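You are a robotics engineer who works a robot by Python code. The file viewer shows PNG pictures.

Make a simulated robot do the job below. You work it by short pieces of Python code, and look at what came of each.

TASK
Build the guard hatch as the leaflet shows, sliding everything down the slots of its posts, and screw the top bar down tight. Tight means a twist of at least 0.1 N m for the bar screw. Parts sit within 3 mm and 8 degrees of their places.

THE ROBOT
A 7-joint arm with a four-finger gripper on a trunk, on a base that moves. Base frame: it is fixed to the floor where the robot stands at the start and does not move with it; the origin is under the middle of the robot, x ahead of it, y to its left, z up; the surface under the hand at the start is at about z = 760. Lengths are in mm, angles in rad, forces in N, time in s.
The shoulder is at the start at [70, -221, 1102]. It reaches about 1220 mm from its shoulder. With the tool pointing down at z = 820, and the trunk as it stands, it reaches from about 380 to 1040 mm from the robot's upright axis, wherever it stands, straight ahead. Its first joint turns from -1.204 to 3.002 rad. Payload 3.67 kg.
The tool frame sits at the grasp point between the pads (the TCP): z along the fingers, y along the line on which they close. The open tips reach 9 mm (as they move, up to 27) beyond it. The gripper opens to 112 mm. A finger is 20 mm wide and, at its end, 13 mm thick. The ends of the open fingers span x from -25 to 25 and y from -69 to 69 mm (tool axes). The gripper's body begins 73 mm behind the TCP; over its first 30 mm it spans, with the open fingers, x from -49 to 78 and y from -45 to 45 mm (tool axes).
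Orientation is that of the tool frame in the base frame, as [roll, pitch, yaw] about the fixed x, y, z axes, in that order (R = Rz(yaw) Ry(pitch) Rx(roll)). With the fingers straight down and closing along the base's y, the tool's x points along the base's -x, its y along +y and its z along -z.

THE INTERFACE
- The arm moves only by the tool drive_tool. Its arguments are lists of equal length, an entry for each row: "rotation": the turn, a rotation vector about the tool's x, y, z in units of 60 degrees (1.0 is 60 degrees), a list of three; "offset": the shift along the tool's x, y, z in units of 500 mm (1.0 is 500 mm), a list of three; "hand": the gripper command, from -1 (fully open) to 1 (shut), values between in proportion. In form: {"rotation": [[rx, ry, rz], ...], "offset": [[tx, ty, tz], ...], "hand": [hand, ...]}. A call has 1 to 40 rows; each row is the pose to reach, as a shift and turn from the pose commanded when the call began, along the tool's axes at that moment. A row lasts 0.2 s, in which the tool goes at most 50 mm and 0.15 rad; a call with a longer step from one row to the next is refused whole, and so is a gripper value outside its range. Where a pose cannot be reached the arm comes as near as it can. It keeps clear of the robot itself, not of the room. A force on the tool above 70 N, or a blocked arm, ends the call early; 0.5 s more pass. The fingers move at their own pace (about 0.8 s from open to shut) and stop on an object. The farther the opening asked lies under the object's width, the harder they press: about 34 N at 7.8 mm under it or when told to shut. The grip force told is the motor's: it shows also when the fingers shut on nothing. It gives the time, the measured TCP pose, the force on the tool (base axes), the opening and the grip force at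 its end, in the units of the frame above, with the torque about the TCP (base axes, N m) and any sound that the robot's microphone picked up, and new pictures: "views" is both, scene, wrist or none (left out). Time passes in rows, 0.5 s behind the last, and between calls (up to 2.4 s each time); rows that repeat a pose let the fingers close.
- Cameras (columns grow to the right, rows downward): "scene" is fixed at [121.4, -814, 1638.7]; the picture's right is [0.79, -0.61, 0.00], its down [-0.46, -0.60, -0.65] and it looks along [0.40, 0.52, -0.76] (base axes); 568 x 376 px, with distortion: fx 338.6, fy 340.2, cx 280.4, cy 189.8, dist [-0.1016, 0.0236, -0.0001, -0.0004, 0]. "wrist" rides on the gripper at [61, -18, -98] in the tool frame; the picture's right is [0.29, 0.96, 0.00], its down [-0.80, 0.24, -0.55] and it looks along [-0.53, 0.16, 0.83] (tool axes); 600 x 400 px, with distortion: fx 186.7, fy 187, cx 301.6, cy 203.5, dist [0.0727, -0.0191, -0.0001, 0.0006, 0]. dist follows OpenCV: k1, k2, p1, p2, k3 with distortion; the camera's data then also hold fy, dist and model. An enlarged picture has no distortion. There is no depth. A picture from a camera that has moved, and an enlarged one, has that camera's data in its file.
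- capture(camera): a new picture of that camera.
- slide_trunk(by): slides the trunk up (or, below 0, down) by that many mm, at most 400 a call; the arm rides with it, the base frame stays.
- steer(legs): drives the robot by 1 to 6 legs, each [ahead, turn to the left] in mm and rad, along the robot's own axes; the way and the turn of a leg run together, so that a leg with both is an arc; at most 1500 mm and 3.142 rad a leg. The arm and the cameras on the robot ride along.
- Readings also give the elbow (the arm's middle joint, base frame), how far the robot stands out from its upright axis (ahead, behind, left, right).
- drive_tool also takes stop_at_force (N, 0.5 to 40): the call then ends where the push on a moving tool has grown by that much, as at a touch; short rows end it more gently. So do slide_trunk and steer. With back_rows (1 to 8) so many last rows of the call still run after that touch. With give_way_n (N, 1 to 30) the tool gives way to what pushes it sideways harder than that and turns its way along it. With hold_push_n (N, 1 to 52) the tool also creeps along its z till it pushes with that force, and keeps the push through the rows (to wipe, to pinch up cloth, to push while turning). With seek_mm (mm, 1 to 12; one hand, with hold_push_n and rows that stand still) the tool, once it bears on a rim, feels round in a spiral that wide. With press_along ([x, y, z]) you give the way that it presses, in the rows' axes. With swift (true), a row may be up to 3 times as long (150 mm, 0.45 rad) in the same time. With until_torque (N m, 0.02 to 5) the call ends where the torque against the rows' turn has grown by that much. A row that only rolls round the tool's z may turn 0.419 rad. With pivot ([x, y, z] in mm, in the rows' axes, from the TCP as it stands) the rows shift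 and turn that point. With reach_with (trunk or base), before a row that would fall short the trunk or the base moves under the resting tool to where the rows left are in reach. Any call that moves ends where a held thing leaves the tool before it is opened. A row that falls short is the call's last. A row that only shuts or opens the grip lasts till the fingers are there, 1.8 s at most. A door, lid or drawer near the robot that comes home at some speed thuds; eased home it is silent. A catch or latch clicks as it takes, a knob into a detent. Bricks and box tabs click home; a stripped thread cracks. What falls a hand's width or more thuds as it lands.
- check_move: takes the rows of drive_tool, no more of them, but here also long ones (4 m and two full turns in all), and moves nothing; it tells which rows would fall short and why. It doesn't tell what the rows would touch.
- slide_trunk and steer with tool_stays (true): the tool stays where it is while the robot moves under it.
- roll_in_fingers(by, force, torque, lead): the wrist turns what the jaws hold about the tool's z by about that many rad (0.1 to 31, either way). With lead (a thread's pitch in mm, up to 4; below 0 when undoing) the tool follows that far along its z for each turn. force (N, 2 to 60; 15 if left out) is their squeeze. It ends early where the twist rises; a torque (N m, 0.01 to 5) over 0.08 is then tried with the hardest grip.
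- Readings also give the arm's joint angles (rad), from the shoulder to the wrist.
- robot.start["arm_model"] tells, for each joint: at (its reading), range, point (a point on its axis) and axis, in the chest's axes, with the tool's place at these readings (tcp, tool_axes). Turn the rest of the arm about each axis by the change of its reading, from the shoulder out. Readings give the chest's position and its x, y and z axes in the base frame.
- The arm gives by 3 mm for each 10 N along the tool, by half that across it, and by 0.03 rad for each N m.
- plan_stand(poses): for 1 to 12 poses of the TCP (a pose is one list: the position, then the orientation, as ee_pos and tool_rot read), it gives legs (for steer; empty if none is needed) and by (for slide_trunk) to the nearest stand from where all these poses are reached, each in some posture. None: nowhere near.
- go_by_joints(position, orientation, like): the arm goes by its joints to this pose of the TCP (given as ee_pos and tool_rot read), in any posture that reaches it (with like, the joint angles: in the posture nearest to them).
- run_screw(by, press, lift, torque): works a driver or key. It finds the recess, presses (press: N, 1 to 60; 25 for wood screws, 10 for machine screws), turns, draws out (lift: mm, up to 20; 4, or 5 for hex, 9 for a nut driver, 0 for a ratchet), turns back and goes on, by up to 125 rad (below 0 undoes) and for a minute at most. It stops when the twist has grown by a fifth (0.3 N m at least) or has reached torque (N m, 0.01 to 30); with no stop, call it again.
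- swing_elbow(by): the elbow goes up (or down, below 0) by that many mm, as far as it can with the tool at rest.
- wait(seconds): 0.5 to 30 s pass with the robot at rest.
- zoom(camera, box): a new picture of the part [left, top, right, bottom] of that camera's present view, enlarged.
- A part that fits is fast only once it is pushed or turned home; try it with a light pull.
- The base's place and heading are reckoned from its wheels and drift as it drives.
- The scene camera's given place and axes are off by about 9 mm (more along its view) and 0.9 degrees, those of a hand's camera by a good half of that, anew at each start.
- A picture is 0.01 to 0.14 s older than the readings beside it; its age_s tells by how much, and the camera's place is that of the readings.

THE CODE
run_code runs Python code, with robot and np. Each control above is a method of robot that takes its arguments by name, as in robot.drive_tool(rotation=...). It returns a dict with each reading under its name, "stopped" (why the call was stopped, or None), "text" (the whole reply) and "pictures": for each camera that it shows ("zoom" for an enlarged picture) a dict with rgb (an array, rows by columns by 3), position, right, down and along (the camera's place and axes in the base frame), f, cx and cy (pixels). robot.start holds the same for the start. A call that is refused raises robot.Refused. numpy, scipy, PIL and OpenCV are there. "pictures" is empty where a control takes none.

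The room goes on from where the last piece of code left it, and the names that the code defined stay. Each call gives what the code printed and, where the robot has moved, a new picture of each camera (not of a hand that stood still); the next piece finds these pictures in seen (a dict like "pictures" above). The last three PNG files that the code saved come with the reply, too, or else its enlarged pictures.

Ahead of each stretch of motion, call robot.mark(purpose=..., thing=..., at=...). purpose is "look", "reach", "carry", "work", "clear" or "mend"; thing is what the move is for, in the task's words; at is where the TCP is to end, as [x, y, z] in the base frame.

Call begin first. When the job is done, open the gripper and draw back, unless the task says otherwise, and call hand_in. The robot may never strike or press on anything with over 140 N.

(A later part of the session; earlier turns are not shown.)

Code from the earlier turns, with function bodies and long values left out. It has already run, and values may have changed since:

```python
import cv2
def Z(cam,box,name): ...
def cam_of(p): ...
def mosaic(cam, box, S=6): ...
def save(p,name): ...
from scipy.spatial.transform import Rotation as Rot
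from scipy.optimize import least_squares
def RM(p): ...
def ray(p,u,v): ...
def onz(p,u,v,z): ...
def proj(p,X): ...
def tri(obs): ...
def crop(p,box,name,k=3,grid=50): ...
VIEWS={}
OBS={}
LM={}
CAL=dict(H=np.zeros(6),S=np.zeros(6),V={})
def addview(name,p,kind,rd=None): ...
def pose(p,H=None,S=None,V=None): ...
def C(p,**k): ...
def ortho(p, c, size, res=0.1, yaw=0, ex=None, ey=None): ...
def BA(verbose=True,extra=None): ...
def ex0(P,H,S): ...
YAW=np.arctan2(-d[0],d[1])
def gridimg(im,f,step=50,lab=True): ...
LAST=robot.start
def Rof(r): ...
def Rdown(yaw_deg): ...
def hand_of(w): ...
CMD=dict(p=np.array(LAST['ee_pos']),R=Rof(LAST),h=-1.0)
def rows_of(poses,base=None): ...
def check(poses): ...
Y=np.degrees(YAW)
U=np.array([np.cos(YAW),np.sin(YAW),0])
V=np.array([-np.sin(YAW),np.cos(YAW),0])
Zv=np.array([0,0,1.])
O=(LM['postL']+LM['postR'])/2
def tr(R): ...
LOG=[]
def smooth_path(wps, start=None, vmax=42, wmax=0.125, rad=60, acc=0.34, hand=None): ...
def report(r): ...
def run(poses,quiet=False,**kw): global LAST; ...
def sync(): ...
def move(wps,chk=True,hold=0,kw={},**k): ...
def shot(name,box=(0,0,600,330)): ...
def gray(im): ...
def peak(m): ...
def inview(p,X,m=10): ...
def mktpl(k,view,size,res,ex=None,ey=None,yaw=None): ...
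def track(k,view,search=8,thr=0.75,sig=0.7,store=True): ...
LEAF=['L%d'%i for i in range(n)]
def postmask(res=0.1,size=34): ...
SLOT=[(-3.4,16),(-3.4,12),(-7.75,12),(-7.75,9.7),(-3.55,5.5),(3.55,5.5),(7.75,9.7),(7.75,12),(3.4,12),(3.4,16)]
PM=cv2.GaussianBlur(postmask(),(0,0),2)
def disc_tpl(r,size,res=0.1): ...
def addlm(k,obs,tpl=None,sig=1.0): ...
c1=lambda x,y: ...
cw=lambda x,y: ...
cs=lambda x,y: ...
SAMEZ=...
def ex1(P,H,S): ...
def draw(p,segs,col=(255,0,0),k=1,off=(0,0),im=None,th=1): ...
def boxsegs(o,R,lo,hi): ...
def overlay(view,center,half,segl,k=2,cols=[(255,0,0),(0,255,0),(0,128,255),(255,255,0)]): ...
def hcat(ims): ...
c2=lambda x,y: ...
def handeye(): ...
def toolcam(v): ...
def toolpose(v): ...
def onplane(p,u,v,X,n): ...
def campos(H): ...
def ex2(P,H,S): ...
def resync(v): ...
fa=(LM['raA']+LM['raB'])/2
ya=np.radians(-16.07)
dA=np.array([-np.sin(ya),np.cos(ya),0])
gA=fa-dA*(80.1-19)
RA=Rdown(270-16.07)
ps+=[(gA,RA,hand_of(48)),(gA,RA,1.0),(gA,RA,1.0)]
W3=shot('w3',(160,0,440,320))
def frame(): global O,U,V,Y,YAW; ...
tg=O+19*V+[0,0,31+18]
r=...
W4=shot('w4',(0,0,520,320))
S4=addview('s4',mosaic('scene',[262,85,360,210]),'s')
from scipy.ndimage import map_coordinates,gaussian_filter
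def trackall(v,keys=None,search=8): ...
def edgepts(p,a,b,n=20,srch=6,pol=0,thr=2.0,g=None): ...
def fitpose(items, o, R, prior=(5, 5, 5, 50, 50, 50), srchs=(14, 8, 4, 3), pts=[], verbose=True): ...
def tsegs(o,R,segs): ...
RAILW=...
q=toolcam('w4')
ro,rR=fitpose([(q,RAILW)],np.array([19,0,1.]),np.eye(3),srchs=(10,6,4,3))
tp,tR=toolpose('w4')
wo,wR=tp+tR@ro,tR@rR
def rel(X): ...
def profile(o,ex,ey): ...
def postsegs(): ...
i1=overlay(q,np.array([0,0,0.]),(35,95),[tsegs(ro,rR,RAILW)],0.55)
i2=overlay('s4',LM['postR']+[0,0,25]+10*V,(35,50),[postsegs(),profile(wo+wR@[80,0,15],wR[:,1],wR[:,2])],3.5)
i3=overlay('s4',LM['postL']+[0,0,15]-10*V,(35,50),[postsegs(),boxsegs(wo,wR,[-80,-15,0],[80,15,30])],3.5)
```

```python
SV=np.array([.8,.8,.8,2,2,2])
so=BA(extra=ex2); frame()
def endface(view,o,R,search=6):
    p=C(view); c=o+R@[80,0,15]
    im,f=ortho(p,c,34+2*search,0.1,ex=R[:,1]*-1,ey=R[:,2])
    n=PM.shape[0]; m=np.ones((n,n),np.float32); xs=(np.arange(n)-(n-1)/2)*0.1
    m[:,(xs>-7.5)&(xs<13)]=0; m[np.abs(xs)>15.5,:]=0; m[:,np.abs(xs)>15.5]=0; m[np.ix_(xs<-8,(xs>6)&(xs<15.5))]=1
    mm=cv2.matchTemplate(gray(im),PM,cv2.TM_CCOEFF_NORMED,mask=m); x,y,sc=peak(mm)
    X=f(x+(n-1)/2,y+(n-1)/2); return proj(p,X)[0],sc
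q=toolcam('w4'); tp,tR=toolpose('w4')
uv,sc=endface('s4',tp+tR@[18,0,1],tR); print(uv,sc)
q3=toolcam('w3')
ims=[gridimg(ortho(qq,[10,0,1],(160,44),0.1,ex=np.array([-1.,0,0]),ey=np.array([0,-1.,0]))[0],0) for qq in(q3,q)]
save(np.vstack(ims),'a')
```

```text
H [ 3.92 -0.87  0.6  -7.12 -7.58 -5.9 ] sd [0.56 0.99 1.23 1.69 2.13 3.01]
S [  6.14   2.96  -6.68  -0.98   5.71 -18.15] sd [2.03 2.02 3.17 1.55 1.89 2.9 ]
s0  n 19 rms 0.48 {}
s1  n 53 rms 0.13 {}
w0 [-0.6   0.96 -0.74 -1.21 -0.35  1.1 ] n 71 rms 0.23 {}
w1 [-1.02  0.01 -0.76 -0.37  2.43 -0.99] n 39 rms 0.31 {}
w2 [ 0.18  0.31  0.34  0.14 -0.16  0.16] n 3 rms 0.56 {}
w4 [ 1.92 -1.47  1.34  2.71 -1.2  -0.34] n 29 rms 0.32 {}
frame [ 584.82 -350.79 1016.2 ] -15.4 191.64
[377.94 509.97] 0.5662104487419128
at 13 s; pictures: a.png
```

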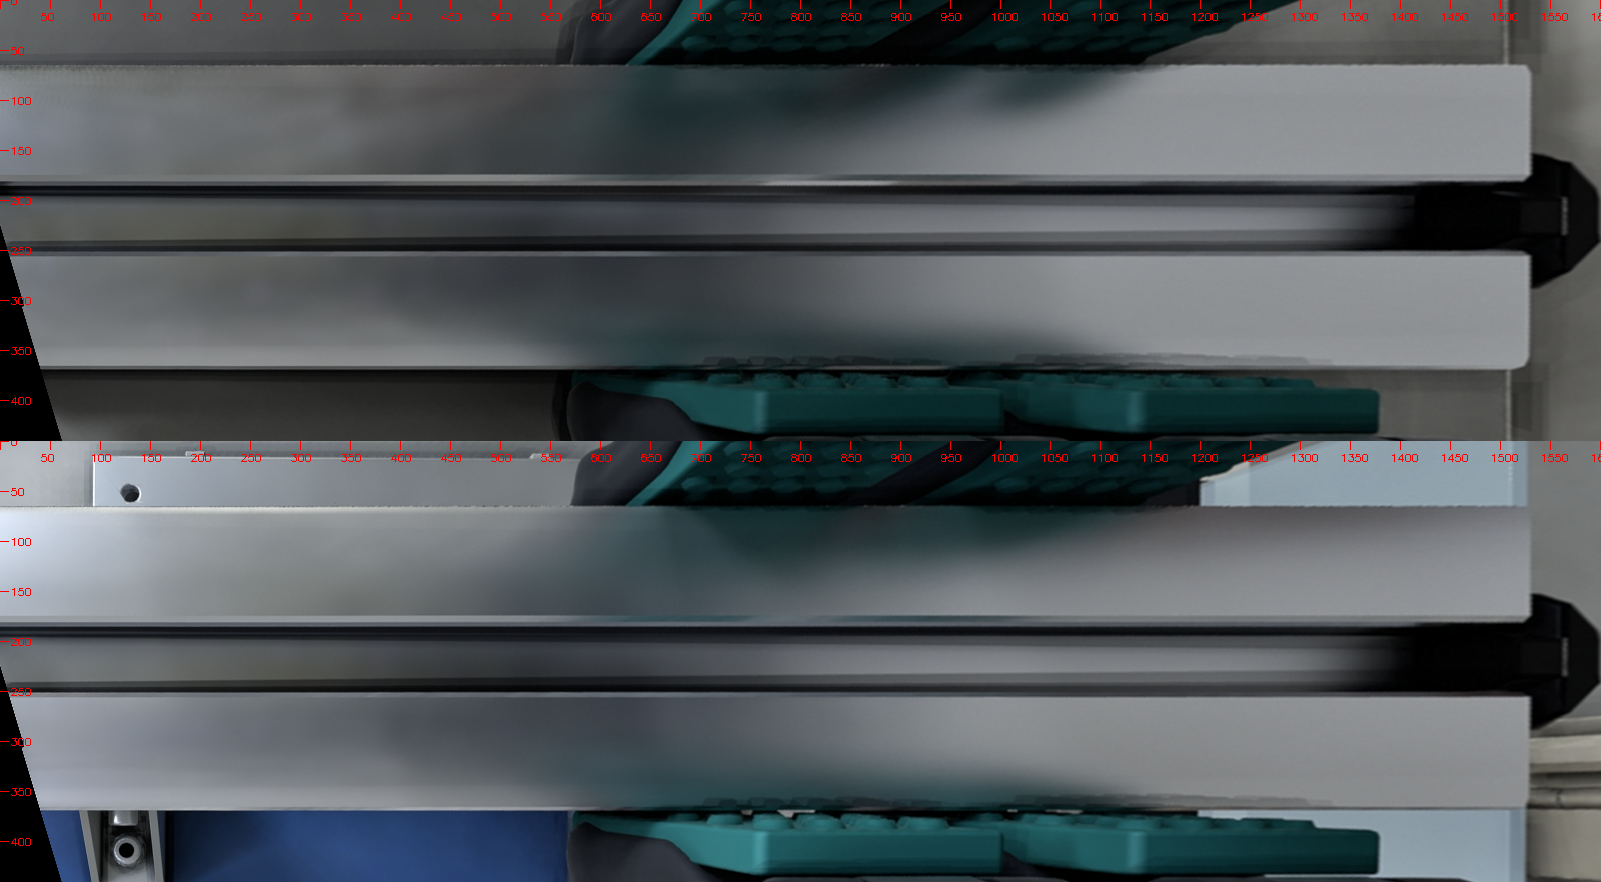

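```python
Rh,th=handeye()
for v,qq in VIEWS.items():
    if qq['kind']=='w':
        pc=qq['tcp']+qq['Rt']@th; Rc=Rh@qq['Rt'].T
        print(v,'ee-cam',pc-qq['position'],Rot.from_matrix(Rc.T@RM(qq)).as_rotvec()*1e3,'V',CAL['V'].get(v))
# forward kinematics from the joint readings
AM=robot.start['arm_model']
def fk(r):
    Rr=np.eye(3); t=np.zeros(3)
    for a0,a,pt,ax in zip(AM['at'],r['joint angles'],AM['point'],AM['axis']):
        Q=Rot.from_rotvec(np.array(ax)/np.linalg.norm(ax)*(a-a0)).as_matrix(); pt=np.array(pt); t=t+Rr@(pt-Q@pt); Rr=Rr@Q
    Ch=np.array(r['chest axes']).T
    return np.array(r['chest position'])+Ch@(Rr@np.array(AM['tcp'])+t),Ch@Rr@np.array(AM['tool_axes']).T
for v,r in zip(['w0','w1','w2','w3','w4'],[robot.start]+[l[2] for l in LOG]):
    print(v,'ee',np.array(r['ee_pos']),'fk',fk(r)[0],'BA',toolpose(v)[0],'cam',np.array(VIEWS[v]['position'])-VIEWS[v]['Rt']@th,r['chest position'])
for l in LOG: print(l[0])
a=robot.capture(camera='wrist'); b=robot.capture(camera='wrist'); print(a['pictures']['wrist']['position'],b['pictures']['wrist']['position'],a.keys())
save(np.zeros((8,8,3),np.uint8),'a')
```

```text
w0 ee-cam [-0.06  2.35 -1.11] [-2.67 -2.39 -0.25] V [-0.6   0.96 -0.74 -1.21 -0.35  1.1 ]
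w1 ee-cam [-0.97 -0.3  -0.17] [ 0.31  1.72 -0.42] V [-1.02  0.01 -0.76 -0.37  2.43 -0.99]
w2 ee-cam [0.75 0.1  0.6 ] [-0.8   1.99  0.31] V [ 0.18  0.31  0.34  0.14 -0.16  0.16]
w3 ee-cam [ 0.49  1.39 -1.37] [-0.2   1.38  0.09] V None
w4 ee-cam [ 1.85 -1.42  2.04] [-0.15 -1.84  0.29] V [ 1.92 -1.47  1.34  2.71 -1.2  -0.34]
w0 ee [ 603.6 -419.1 1201.5] fk [ 602.54 -418.86 1200.34] BA [ 602.82 -420.21 1201.77] cam [ 603.66 -421.45 1202.61] [0.1, -0.4, 1101.5]
w1 ee [ 599.1 -250.7 1105.3] fk [ 599.4  -249.9  1104.19] BA [ 599.19 -250.42 1104.73] cam [ 600.07 -250.4  1105.47] [0.2, -0.0, 1101.8]
w2 ee [628.2 146.7 859.9] fk [627.89 146.71 859.82] BA [627.84 146.99 859.69] cam [627.45 146.6  859.3 ] [-1.0, -0.3, 1102.5]
w3 ee [628.3 143.5 788.7] fk [627.55 142.43 789.  ] BA [627.95 142.13 790.09] cam [627.81 142.11 790.07] [-0.3, -0.4, 1101.5]
w4 ee [ 594.4 -333.1 1067.6] fk [ 593.45 -331.93 1067.09] BA [ 594.31 -333.13 1066.91] cam [ 592.55 -331.68 1065.56] [-0.3, -0.9, 1101.3]
[ 600. -250. 1105.]
[630.86 144.7  860.  ]
[626.31 143.58 787.83]
[ 590.6  -332.13 1065.37]
[ 594.2 -396.9 1162.8] [ 594.2 -396.9 1162.8] dict_keys(['stopped', 'text', 'taken', 'pictures'])
at 13 s; pictures: a.png
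```

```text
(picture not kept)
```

```python
RH,TH=handeye()
def handeye(): return RH,TH
def fuse(p):
    pc=p['tcp']+p['Rt']@TH; Rc=RH@p['Rt'].T
    R=Rot.from_matrix(np.array([Rc,RM(p)])).mean().as_matrix()
    p['raw']=(np.array(p['position']),RM(p))
    p.update(position=(pc+np.array(p['position']))/2,right=R[0],down=R[1],along=R[2])
for v,qq in VIEWS.items():
    if qq['kind']=='w' and 'raw' not in qq: fuse(qq)
def shot(name,box=(0,0,520,320)):
    p=addview(name,mosaic('wrist',box),'w',LAST); fuse(p); return p
SV=np.array([.65,.65,.65,1.6,1.6,1.6])
HELD=[]  # (wrist view, point in camera frame, scene view, u, v, sigma px)
def BA(verbose=True,extra=None):
    from scipy.sparse import lil_matrix
    lms=sorted({k for v,k in OBS}); vs=sorted({v for v,k in OBS if VIEWS[v]['kind']=='w'}|{h[0] for h in HELD}); allv=sorted({v for v,k in OBS})
    li={k:i for i,k in enumerate(lms)}
    x0=np.r_[CAL['H'],CAL['S'],np.concatenate([CAL['V'].get(v,np.zeros(6)) for v in vs]),np.concatenate([LM[k] for k in lms])]
    per={v:([li[k] for (vv,k) in OBS if vv==v],np.array([OBS[vv,k] for (vv,k) in OBS if vv==v])) for v in allv}
    def un(x):
        return x[:6],x[6:12],{v:x[12+6*i:18+6*i] for i,v in enumerate(vs)},x[12+6*len(vs):].reshape(-1,3)
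    def f(x,det=False):
        H,S,V_,P=un(x); r=[H/np.array([4,4,4,8,8,8]),S/np.array([9,9,14,15,15,15])]+[V_[v]/SV for v in vs]; D={}
        for v in allv:
            p=VIEWS[v]; R,o=pose(p,H,S,V_.get(v)); idx,ob=per[v]
            c=(P[idx]-o)@R.T; e=c[:,:2]/c[:,2:]*p['f']+[p['cx'],p['cy']]-ob[:,:2]
            r.append((e/ob[:,2:]).ravel()); D[v]={lms[i]:ee for i,ee in zip(idx,e)}
        hh=[]
        for wv,Xc,sv,u,v_,sg in HELD:
            R,o=pose(VIEWS[wv],H,S,V_[wv]); X=o+R.T@Xc; p=VIEWS[sv]; R,o=pose(p,H,S); c=R@(X-o); e=c[:2]/c[2]*p['f']+[p['cx']-u,p['cy']-v_]; r.append(e/sg); hh.append(e)
        for g in SAMEZ:
            z=np.array([P[li[k],2] for k in g if k in li])
            if len(z)>1: r.append((z-z.mean())/0.15)
        r.append((extra or ex2)({k:P[i] for k,i in li.items()},H,S))
        return (D,hh) if det else np.concatenate(r)
    so=least_squares(f,x0,loss='soft_l1',f_scale=2.0,max_nfev=12)
    H,S,V_,P=un(so.x); CAL['H'],CAL['S']=H,S; CAL['V'].update(V_)
    for k,i in li.items(): LM[k]=P[i]
    if verbose:
        print('H',H,'S',S,'cam',campos(H))
        D,hh=f(so.x,True)
        for v in allv:
            if verbose is not True and v not in verbose: continue
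            e=np.array([np.linalg.norm(q) for q in D[v].values()])
            print(v,V_.get(v,''),'n',len(e),'rms %.2f'%np.sqrt((e**2).mean()),{k:round(float(np.linalg.norm(q)),1) for k,q in D[v].items() if np.linalg.norm(q)>2})
        print('held',np.round(hh,1).tolist())
    return so
RAILW=[((-78,-14.95,0.5),(-50,-14.95,0.5),10,0),((20,-14.95,0.5),(60,-14.95,0.5),10,0),((-78,14.75,0.25),(-55,14.75,0.25),10,0),((-30,14.75,0.25),(0,14.75,0.25),10,0),
       ((-80,-14,0),(-80,-5,0),8,0),((-80,5,0),(-80,14,0),8,0)]
so=BA(); frame()
q=toolcam('w4'); tp,tR=toolpose('w4')
ro,rR=fitpose([(q,RAILW)],np.array([18,0.3,0.3]),np.eye(3),prior=(3,3,3,3,3,5),srchs=(6,4,3)); print(ro,Rot.from_matrix(rR).as_rotvec()*1e3)
wo,wR=tp+tR@ro,tR@rR
for xx in(-80,80): print(rel(wo+wR@[xx,0,30]))
print('pred',proj(C('s4'),wo+wR@[80,0,15]),uv)
i2=overlay('s4',LM['postR']+[0,0,25]+10*V,(35,50),[postsegs(),profile(wo+wR@[80,0,15],wR[:,1],wR[:,2])],3.5); save(i2,'a')
```

```text
H [ 3.81 -0.82  0.75 -6.88 -7.23 -5.7 ] S [  6.08   2.89  -6.62  -1.05   5.78 -18.23] cam [ 64.1  -14.87 -96.05]
s0  n 19 rms 0.48 {}
s1  n 53 rms 0.14 {}
w0 [-0.86  0.15 -0.12 -0.62  0.33  1.04] n 71 rms 0.23 {}
w1 [-0.42  0.11 -0.48 -0.6   1.58 -0.79] n 39 rms 0.34 {}
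w2 [ 0.03  0.19  0.2   0.13 -0.13  0.15] n 3 rms 0.51 {}
w4 [ 0.85 -0.82  0.43  2.85 -0.71 -0.44] n 29 rms 0.31 {}
held []
frame [ 584.85 -350.7  1016.18] -15.433 191.61
fit [ 2.32 -0.28 -1.81 -1.99  0.73 -0.1 ] res [(10, 0.0), (10, -0.1), (10, -0.0), (4, 0.2), (8, -0.2), (8, 0.1)]
[20.32  0.02 -1.51] [-1.99  0.73 -0.1 ]
[ 3.88 79.04 22.34]
[  4.95 -80.95  22.33]
pred [[379.08 508.37]] [377.94 509.97]
at 13 s; pictures: a.png
```

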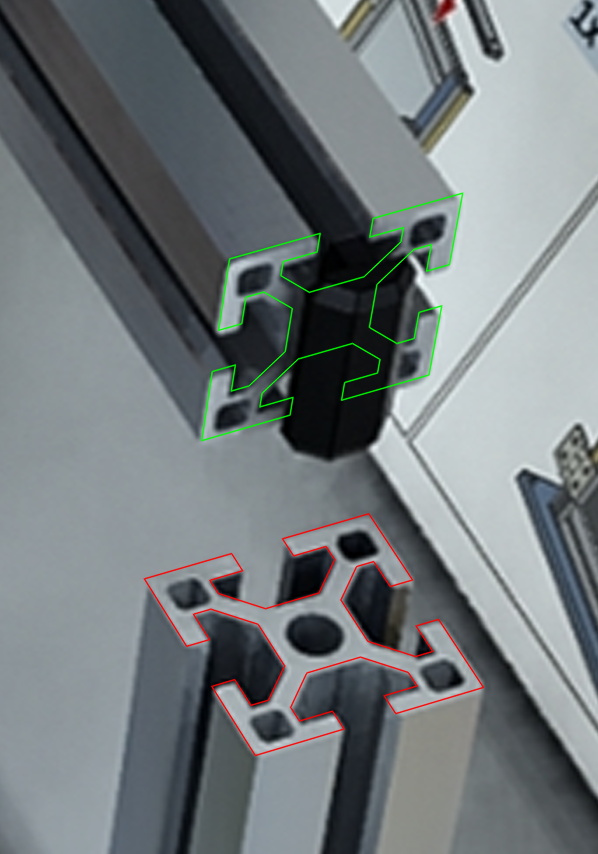

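```python
ro=np.array([19.6,0.1,-0.8]); rR=np.eye(3)
HELD.append(('w4',RM(q)@(ro+[80.05,0,15]-q['position']),'s4',uv[0],uv[1],1.2))
so=BA(verbose=['w4']); frame()
resync('w4')
Rt=Rdown(270+Y)
def tcp_for(X,R,ro): return X-R@ro
tg=tcp_for(O+[0,0,30+5],Rt,ro); print(tg-CMD['p'])
r=move([(tg+[0,0,4],Rt),(tg,Rt)],vmax=14,hold=1)
W5=shot('w5',(0,0,440,300)); S5=addview('s5',mosaic('scene',[285,120,345,200]),'s')
trackall('w5',['holeR'])
def solveview(v,verbose=True):
    p=VIEWS[v]; ks=[k for (vv,k) in OBS if vv==v]; ob=np.array([OBS[v,k] for k in ks]).reshape(-1,3); P=np.array([LM[k] for k in ks]).reshape(-1,3)
    def f(x):
        R,o=pose(p,V=x); c=(P-o)@R.T; e=c[:,:2]/c[:,2:]*p['f']+[p['cx'],p['cy']]-ob[:,:2]; return np.r_[x/SV,(e/ob[:,2:]).ravel()]
    so=least_squares(f,np.zeros(6),loss='soft_l1',f_scale=2); CAL['V'][v]=so.x
    if verbose: print(v,'V',so.x,'rms',np.sqrt((so.fun[6:]**2).mean()) if len(ks) else None)
solveview('w5')
tp,tR=toolpose('w5'); print(tp-CMD['p'],Rot.from_matrix(tR@CMD['R'].T).as_rotvec()*1e3)
wo,wR=tp+tR@ro,tR@rR
for xx in(-80,80): print(rel(wo+wR@[xx,0,30]))
print('pred',proj(C('s5'),wo+wR@[80,0,15]),endface('s5',wo,wR))
i2=overlay('s5',LM['postR']+[0,0,15]+10*V,(35,40),[postsegs(),profile(wo+wR@[80,0,15],wR[:,1],wR[:,2])],3.5); save(i2,'a')
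```

```text
H [ 3.79 -0.79  0.65 -7.04 -7.29 -6.51] S [  6.49   2.06  -4.5   -1.02   5.79 -19.08] cam [ 64.13 -14.9  -96.15]
w4 [ 0.97 -0.6   0.62  2.58 -0.84 -0.44] n 29 rms 0.32 {}
held [[-0.0, -0.4]]
frame [ 585.04 -350.69 1016.98] -15.364 191.03
resync dp [ 3.77 -0.85  1.84] da [0.88 1.18 1.9 ]
[ -4.04   1.16 -16.02]
t 14.4 pos [ 590.2 -331.3 1050.7] err [-0.13  0.52 -0.48] aerr [-0.27  2.77 -3.05] F [-0.4, 0.2, -1.4] M [0.03, -0.02, -0.01] w 29.9 gf 33.7 | stopped: None
   joints allow a turn about the tool's z of : [3.316, -2.443]
w5 leaf 26 ['holeR']
w5 V [ 0.23 -0.92  0.65  0.13  0.07 -1.42] rms 0.39125474385770276
[-0.04 -0.42  0.94] [ 1.29  1.88 -4.16]
[ 0.27 79.6   5.98]
[ -0.4  -80.39   5.86]
pred [[223.5  314.65]] (array([223.79, 315.36]), 0.6112298369407654)
at 14 s; pictures: scene, wrist, a.png
```

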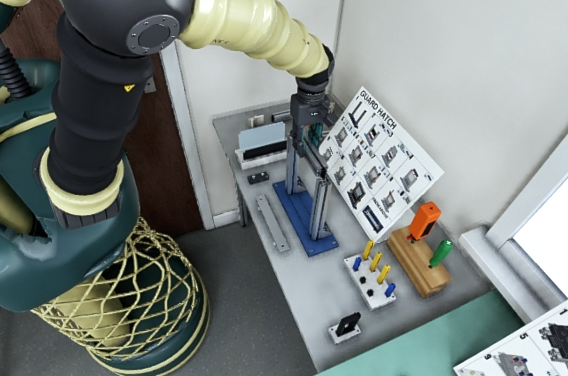

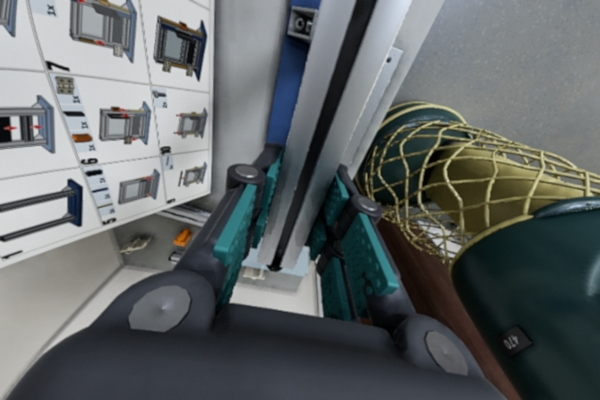

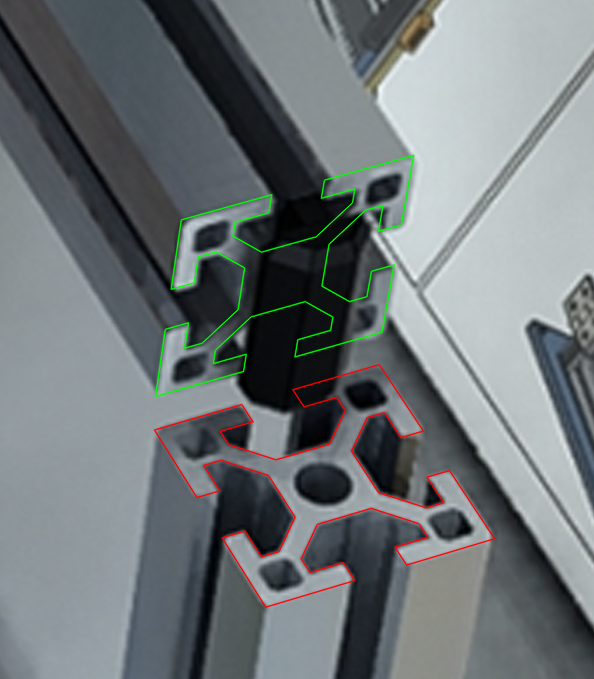

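```python
def turn(R,v): return Rot.from_rotvec(np.array(v)*1e-3).as_matrix()@R
def line(p1,R1=None,step=5,h=None,first=None):
    p0=CMD['p'] if first is None else first; R1=CMD['R'] if R1 is None else R1; h=CMD['h'] if h is None else h
    n=max(1,int(np.ceil(np.linalg.norm(p1-p0)/step)))
    return [(p0+(p1-p0)*(i+1)/n,R1,h) for i in range(n)]
R1=turn(CMD['R'],[0,0,3]); p1=CMD['p']+0.5*V+[0,0,-3]
ps=[(p1,R1,1.0)]+line(p1+[0,0,-45],R1,4,first=p1)
r=run(ps,stop_at_force=6)
save(mosaic('scene',[275,110,355,215]),'a')
```

```text
t 17.4 pos [ 589.8 -331.8 1003.6] err [-0.66 -0.46  0.42] aerr [-0.28  2.76 -4.05] F [-0.1, -0.5, -2.0] M [0.09, -0.07, 0.07] w 29.9 gf 33.6 | stopped: None
   joints allow a turn about the tool's z of : [3.491, -2.443]
at 17 s; pictures: scene, wrist, a.png
```

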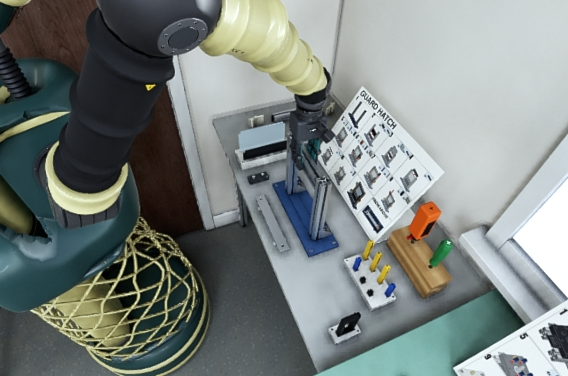

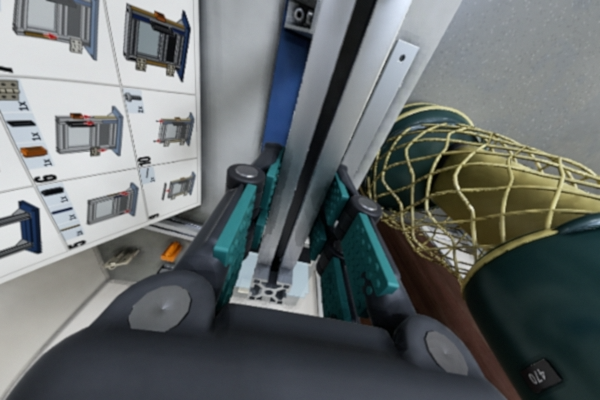

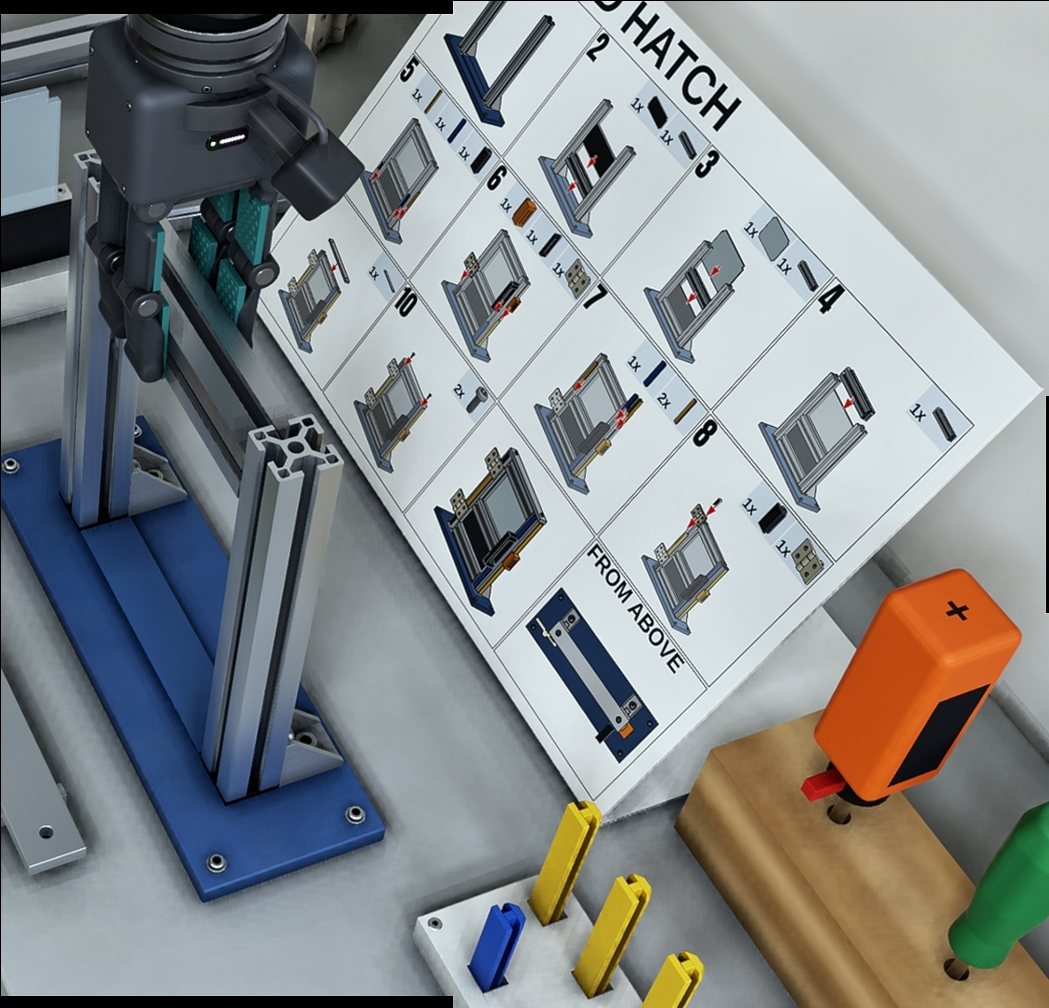

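```python
g=addview('g2',mosaic('scene',[270,55,350,150]),'s')
tp=np.array(LAST['ee_pos'])
def circle(c,ex,ey,r,n=32): 
    a=np.linspace(0,2*np.pi,n+1); P=[c+r*(ex*np.cos(t)+ey*np.sin(t)) for t in a]; return list(zip(P[:-1],P[1:]))
cb=tp+[0,0,221.5]; d=cb-C('g2')['position']; d/=np.linalg.norm(d); e1=np.cross(d,Zv); e1/=np.linalg.norm(e1); e2=np.cross(d,e1)
save(overlay('g2',tp+[0,0,170],(110,130),[circle(cb,e1,e2,50),circle(cb,e1,e2,60),boxsegs(tp,CMD['R'],[60,-36,-128],[90,-8,-98])],1.2),'a')
print(LAST['joint angles'],LAST['elbow'])
check([(CMD['p']+[0,0,-100],CMD['R']),(CMD['p']+[0,0,-205],CMD['R'])])
```

```text
[2.838, 0.52, 0.089, 2.14, -0.728, -0.846, -0.84] [242.4, -478.4, 1521.4]
every row is in reach
at 17 s; pictures: scene, wrist, a.png
```

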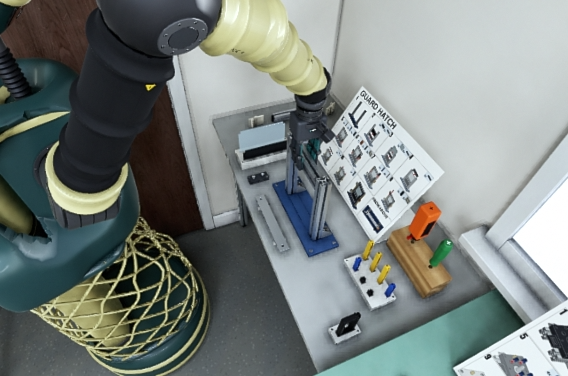

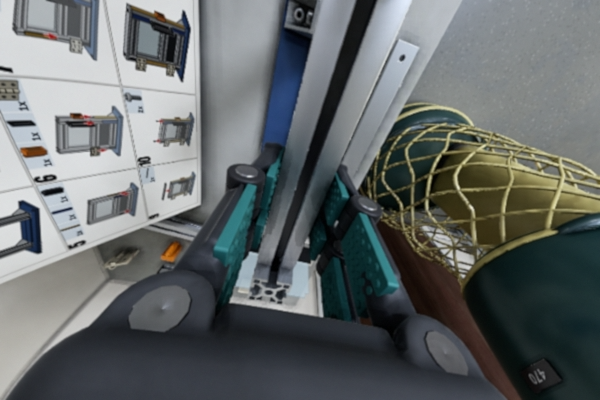

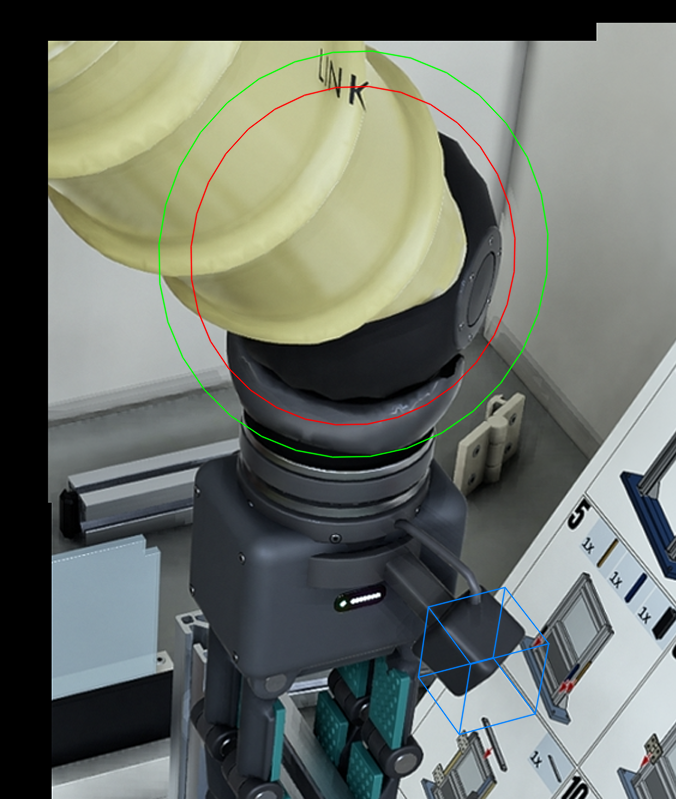

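```python
p1=CMD['p'].copy(); p1[2]=796
pre=dict(CMD)
r=run(line(p1,None,6),stop_at_force=9)
print(r['text'].split('\n')[0]); print(r['elbow'])
save(mosaic('scene',[270,140,345,250]),'a')
```

```text
t 26.4 pos [ 590.1 -330.9  806.5] err [-0.36  0.44 10.5 ] aerr [-0.28  2.76 -4.05] F [-0.8, 2.1, -1.9] M [0.01, 0.0, 0.02] w 29.9 gf 34.2 | stopped: stopped in row 35: the force on the tool changed by as much as was asked; the commanded pose now lies on the row's line, as far along as the tool got
   joints allow a turn about the tool's z of : [4.887, -2.618]
   stopped in row 35 : the force on the tool changed by as much as was asked; the commanded pose now lies on the row's line, as far along as the tool got
clock: 26.4
[393.8, -431.3, 1455.0]
at 26 s; pictures: scene, wrist, a.png
```

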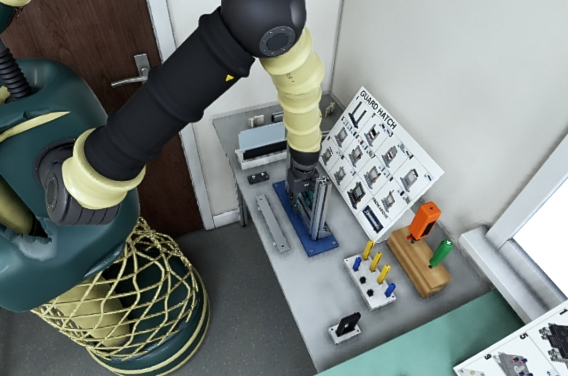

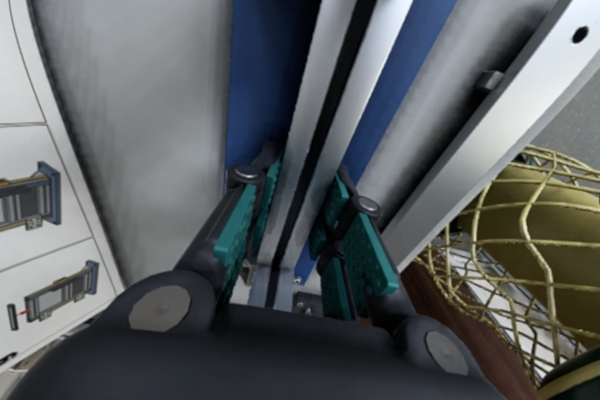

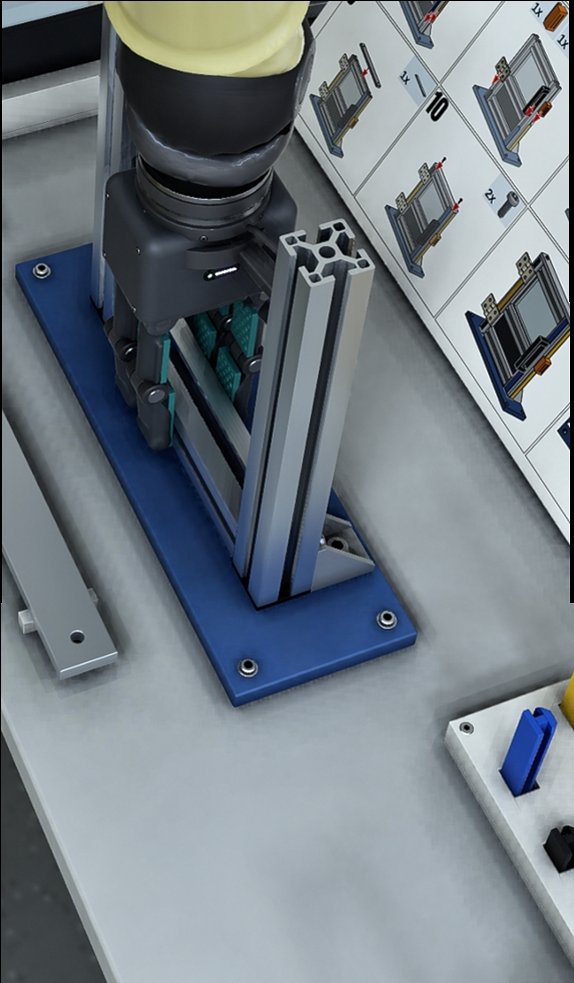

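```python
def run(poses,quiet=False,**kw):
    global LAST
    p0=CMD['p'].copy()
    r=robot.drive_tool(**rows_of(poses),**kw); LAST=r
    CMD.update(p=poses[-1][0].copy(),R=poses[-1][1].copy(),h=poses[-1][2])
    if r['stopped']:
        import re
        m=re.search(r'row (\d+)',r['stopped']); i=int(m.group(1))-1 if m else len(poses)-1
        b=poses[i][0]; a=poses[i-1][0] if i else p0; d=b-a; e=np.array(r['ee_pos'])
        pp=a+d*np.dot(e-a,d)/np.dot(d,d) if np.dot(d,d)>1e-6 else e
        CMD.update(p=pp,R=poses[i][1].copy(),h=poses[i][2])
    if not quiet: report(r)
    LOG.append((CMD['p'].copy(),CMD['R'].copy(),{k:v for k,v in r.items() if k!='pictures'}))
    return r
def report(r):
    e=np.array(r['ee_pos'])-CMD['p']; a=Rot.from_matrix(Rof(r)@CMD['R'].T).as_rotvec()*1e3
    print('t',r['clock'],'pos',np.array(r['ee_pos']),'rel',rel(r['ee_pos']),'err',e,'aerr',a,'F',r['ft_force'],'M',r['moment'],'w',r['width'],'gf',r['grasp_force'],'| stopped:',r['stopped'])
    for k in r:
        if k not in robot.start and k not in('pictures',) and not k.startswith('joints allow') and not k.startswith('stopped in'): print('  ',k,':',r[k])
CMD.update(p=np.array([pre['p'][0],pre['p'][1],806.3]),R=pre['R'])
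W6=shot('w6',(0,0,600,330))
for k in('prack','prack2','clA','clB'): print(k,LM[k],rel(LM[k]))
cc=(LM['prack']+LM['prack2'])/2
yr=np.radians(-16+90)
ims=[gridimg(ortho(C(v),cc,(230,90),0.15,yr)[0],0) for v in('w1',)]
im,ff=ortho(C('w1'),cc,(230,90),0.15,yr)
save(ims[0],'a')
crop(VIEWS['w1'],[1640,1100,2130,1410],'b',3,20)
crop(VIEWS['w0'],[2060,730,2340,950],'c',4,20)
```

```text
prack [544.2  -65.6  792.41] [-114.91  264.09 -224.58]
prack2 [743.23 -53.97 792.41] [  73.92  328.03 -224.58]
clA [726.38 -57.85 883.89] [  58.7   319.82 -133.09]
clB [574.05 -15.2  883.9 ] [ -99.48  320.59 -133.09]
at 26 s; pictures: a.png, b.png, c.png
```

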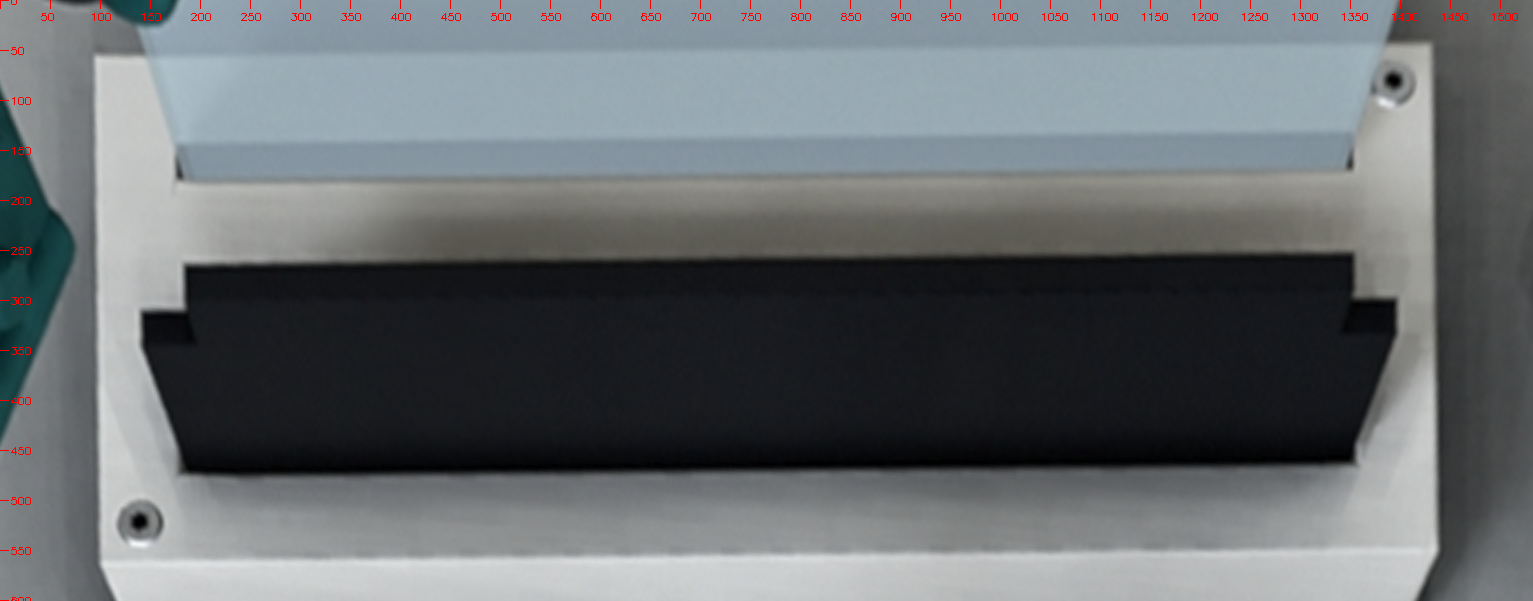

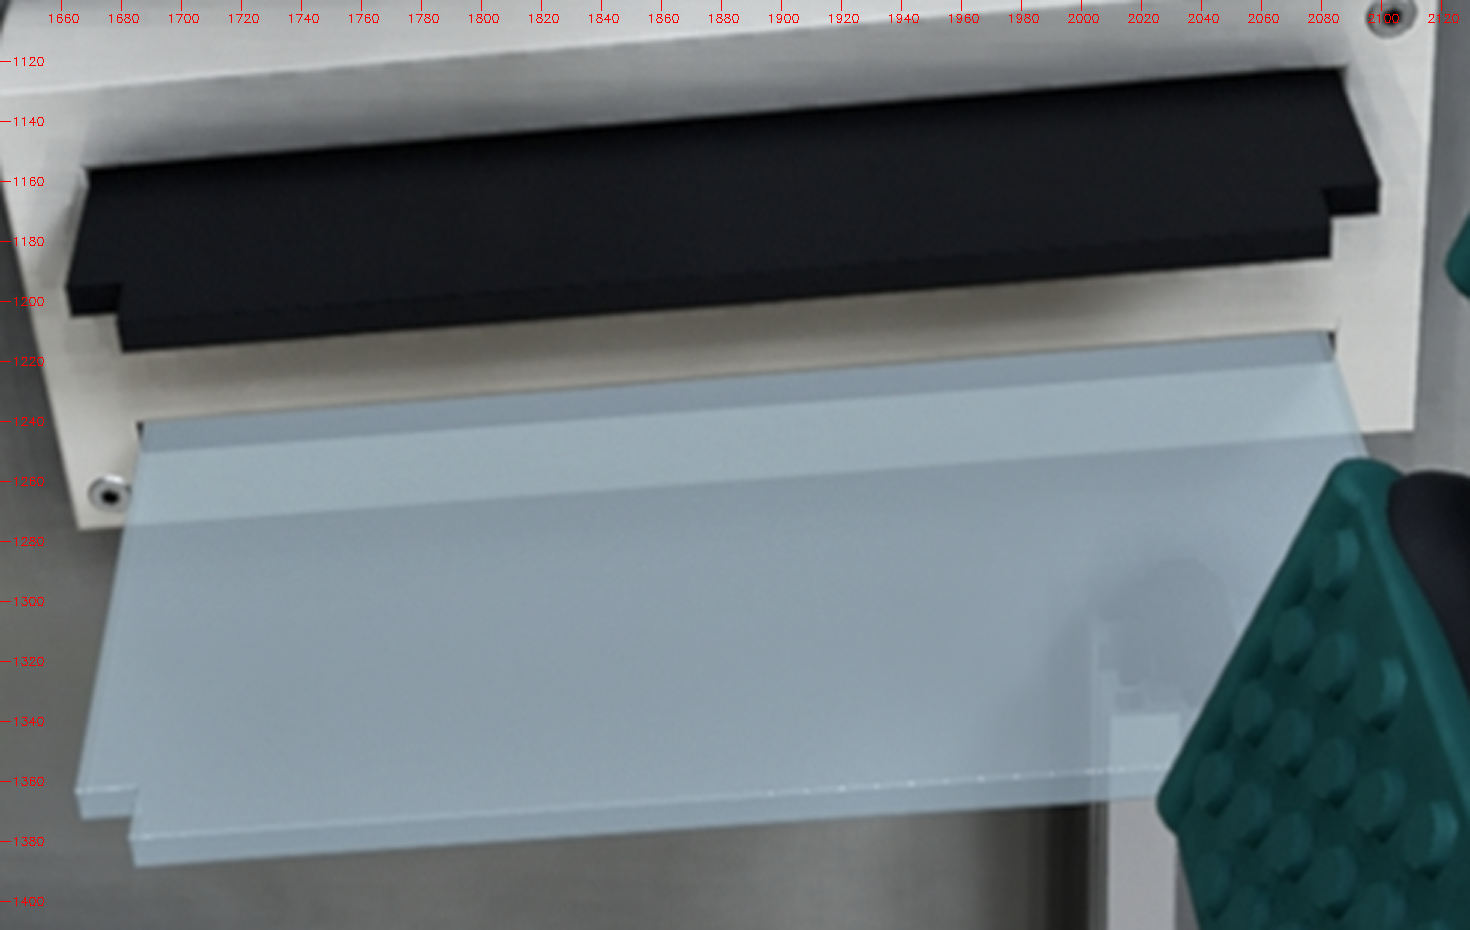

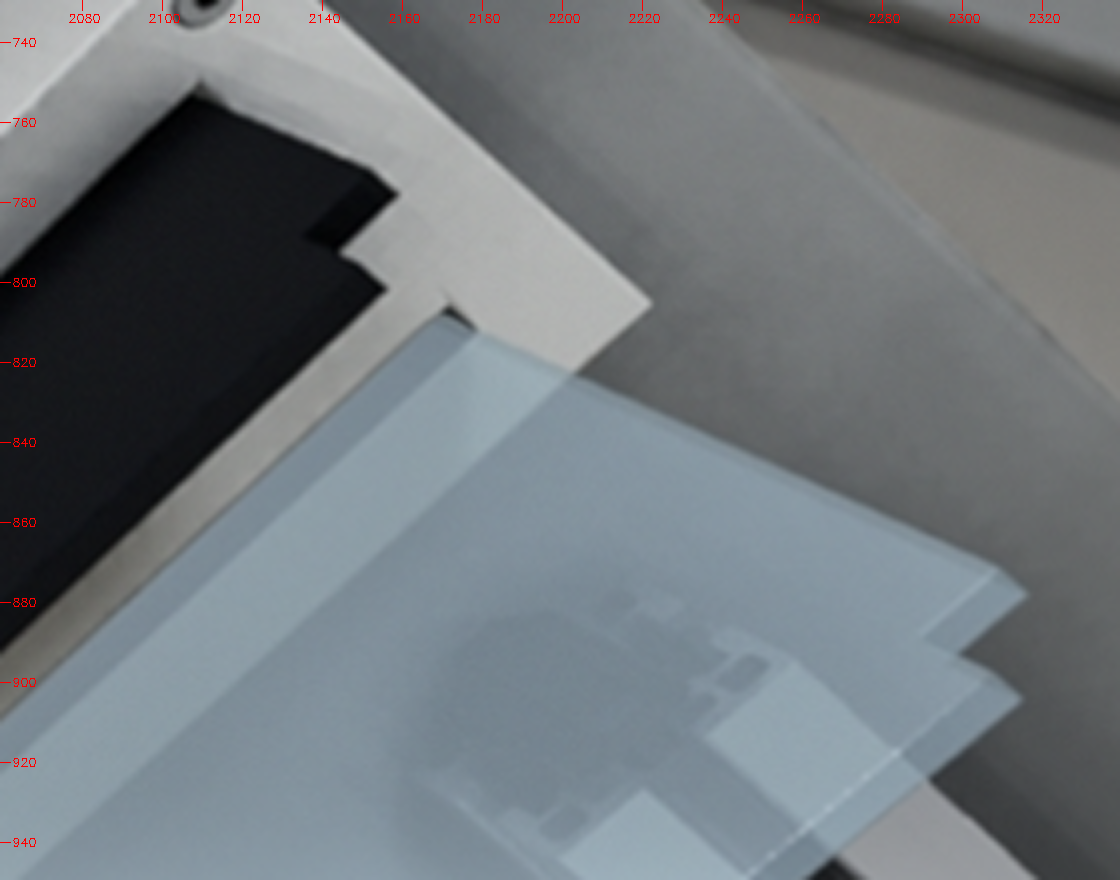

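```python
bkF,e=tri([(C('w1'),2082.8,1185.3),(C('w0'),2155.4,801.3)]); print(bkF,e)
bkB=onz(C('w1'),1680.3,1216.5,bkF[2]); print(bkB,np.linalg.norm(bkB-bkF))
print('shoulder',tri([(C('w1'),2098.8,1170.5),(C('w0'),2158.8,777.8)]))
dP=(bkB-bkF)/np.linalg.norm(bkB-bkF); yP=np.degrees(np.arctan2(dP[1],dP[0])); nP=np.cross(Zv,dP); print(yP)
cB=(bkF+bkB)/2-2.3*nP
gB=cB+19*dP; gB[2]=bkF[2]+2; RP=Rdown(180+yP); print(gB)
robot.mark(purpose='clear',thing='first rail',at=[590,-331,1060])
p0=CMD['p'].copy(); R0=CMD['R'].copy()
ps=[(p0,R0,hand_of(46))]*2
ps+=smooth_path([(p0+[0,0,250],R0,hand_of(46))],start=(p0,R0,hand_of(46)),vmax=40)
r=run(ps)
robot.mark(purpose='reach',thing='black panel',at=gB.tolist())
r=move([([612,-250,1085],Rdown(225),hand_of(36)),([gB[0]-5,gB[1]-20,1040],Rdown(180+yP+5),hand_of(24)),([gB[0],gB[1],935],RP,hand_of(20))],rad=70)
W7=shot('w7',(0,0,600,330)); save(cv2.resize(W7['rgb'],None,fx=0.45,fy=0.45,interpolation=cv2.INTER_AREA),'a')
```

```text
[562.3  -56.07 829.35] [np.float64(0.07440883382876805), np.float64(0.07440883382889545)]
[715.84 -98.6  829.35] 159.3215064475749
shoulder (array([554.46, -54.75, 820.89]), [np.float64(0.023874130134382103), np.float64(0.023874130134503065)])
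-15.482011097190075
[656.77 -84.62 831.35]
t 29.2 pos [ 588.8 -331.3 1055.3] rel [-1.51 19.69 38.32] err [-1.66  0.04 -1.  ] aerr [ 1.65  2.24 -6.05] F [0.1, 0.2, -0.3] M [0.02, 0.01, -0.03] w 45.5 gf 0.1 | stopped: None
t 33.1 pos [655.1 -84.1 933.7] rel [ -3.07 275.63 -83.28] err [-1.67  0.52 -1.3 ] aerr [-1.96  2.62 -0.38] F [0.6, 0.2, -0.6] M [0.01, -0.01, -0.01] w 20.4 gf 0.0 | stopped: None
at 33 s; pictures: scene, wrist, a.png
```

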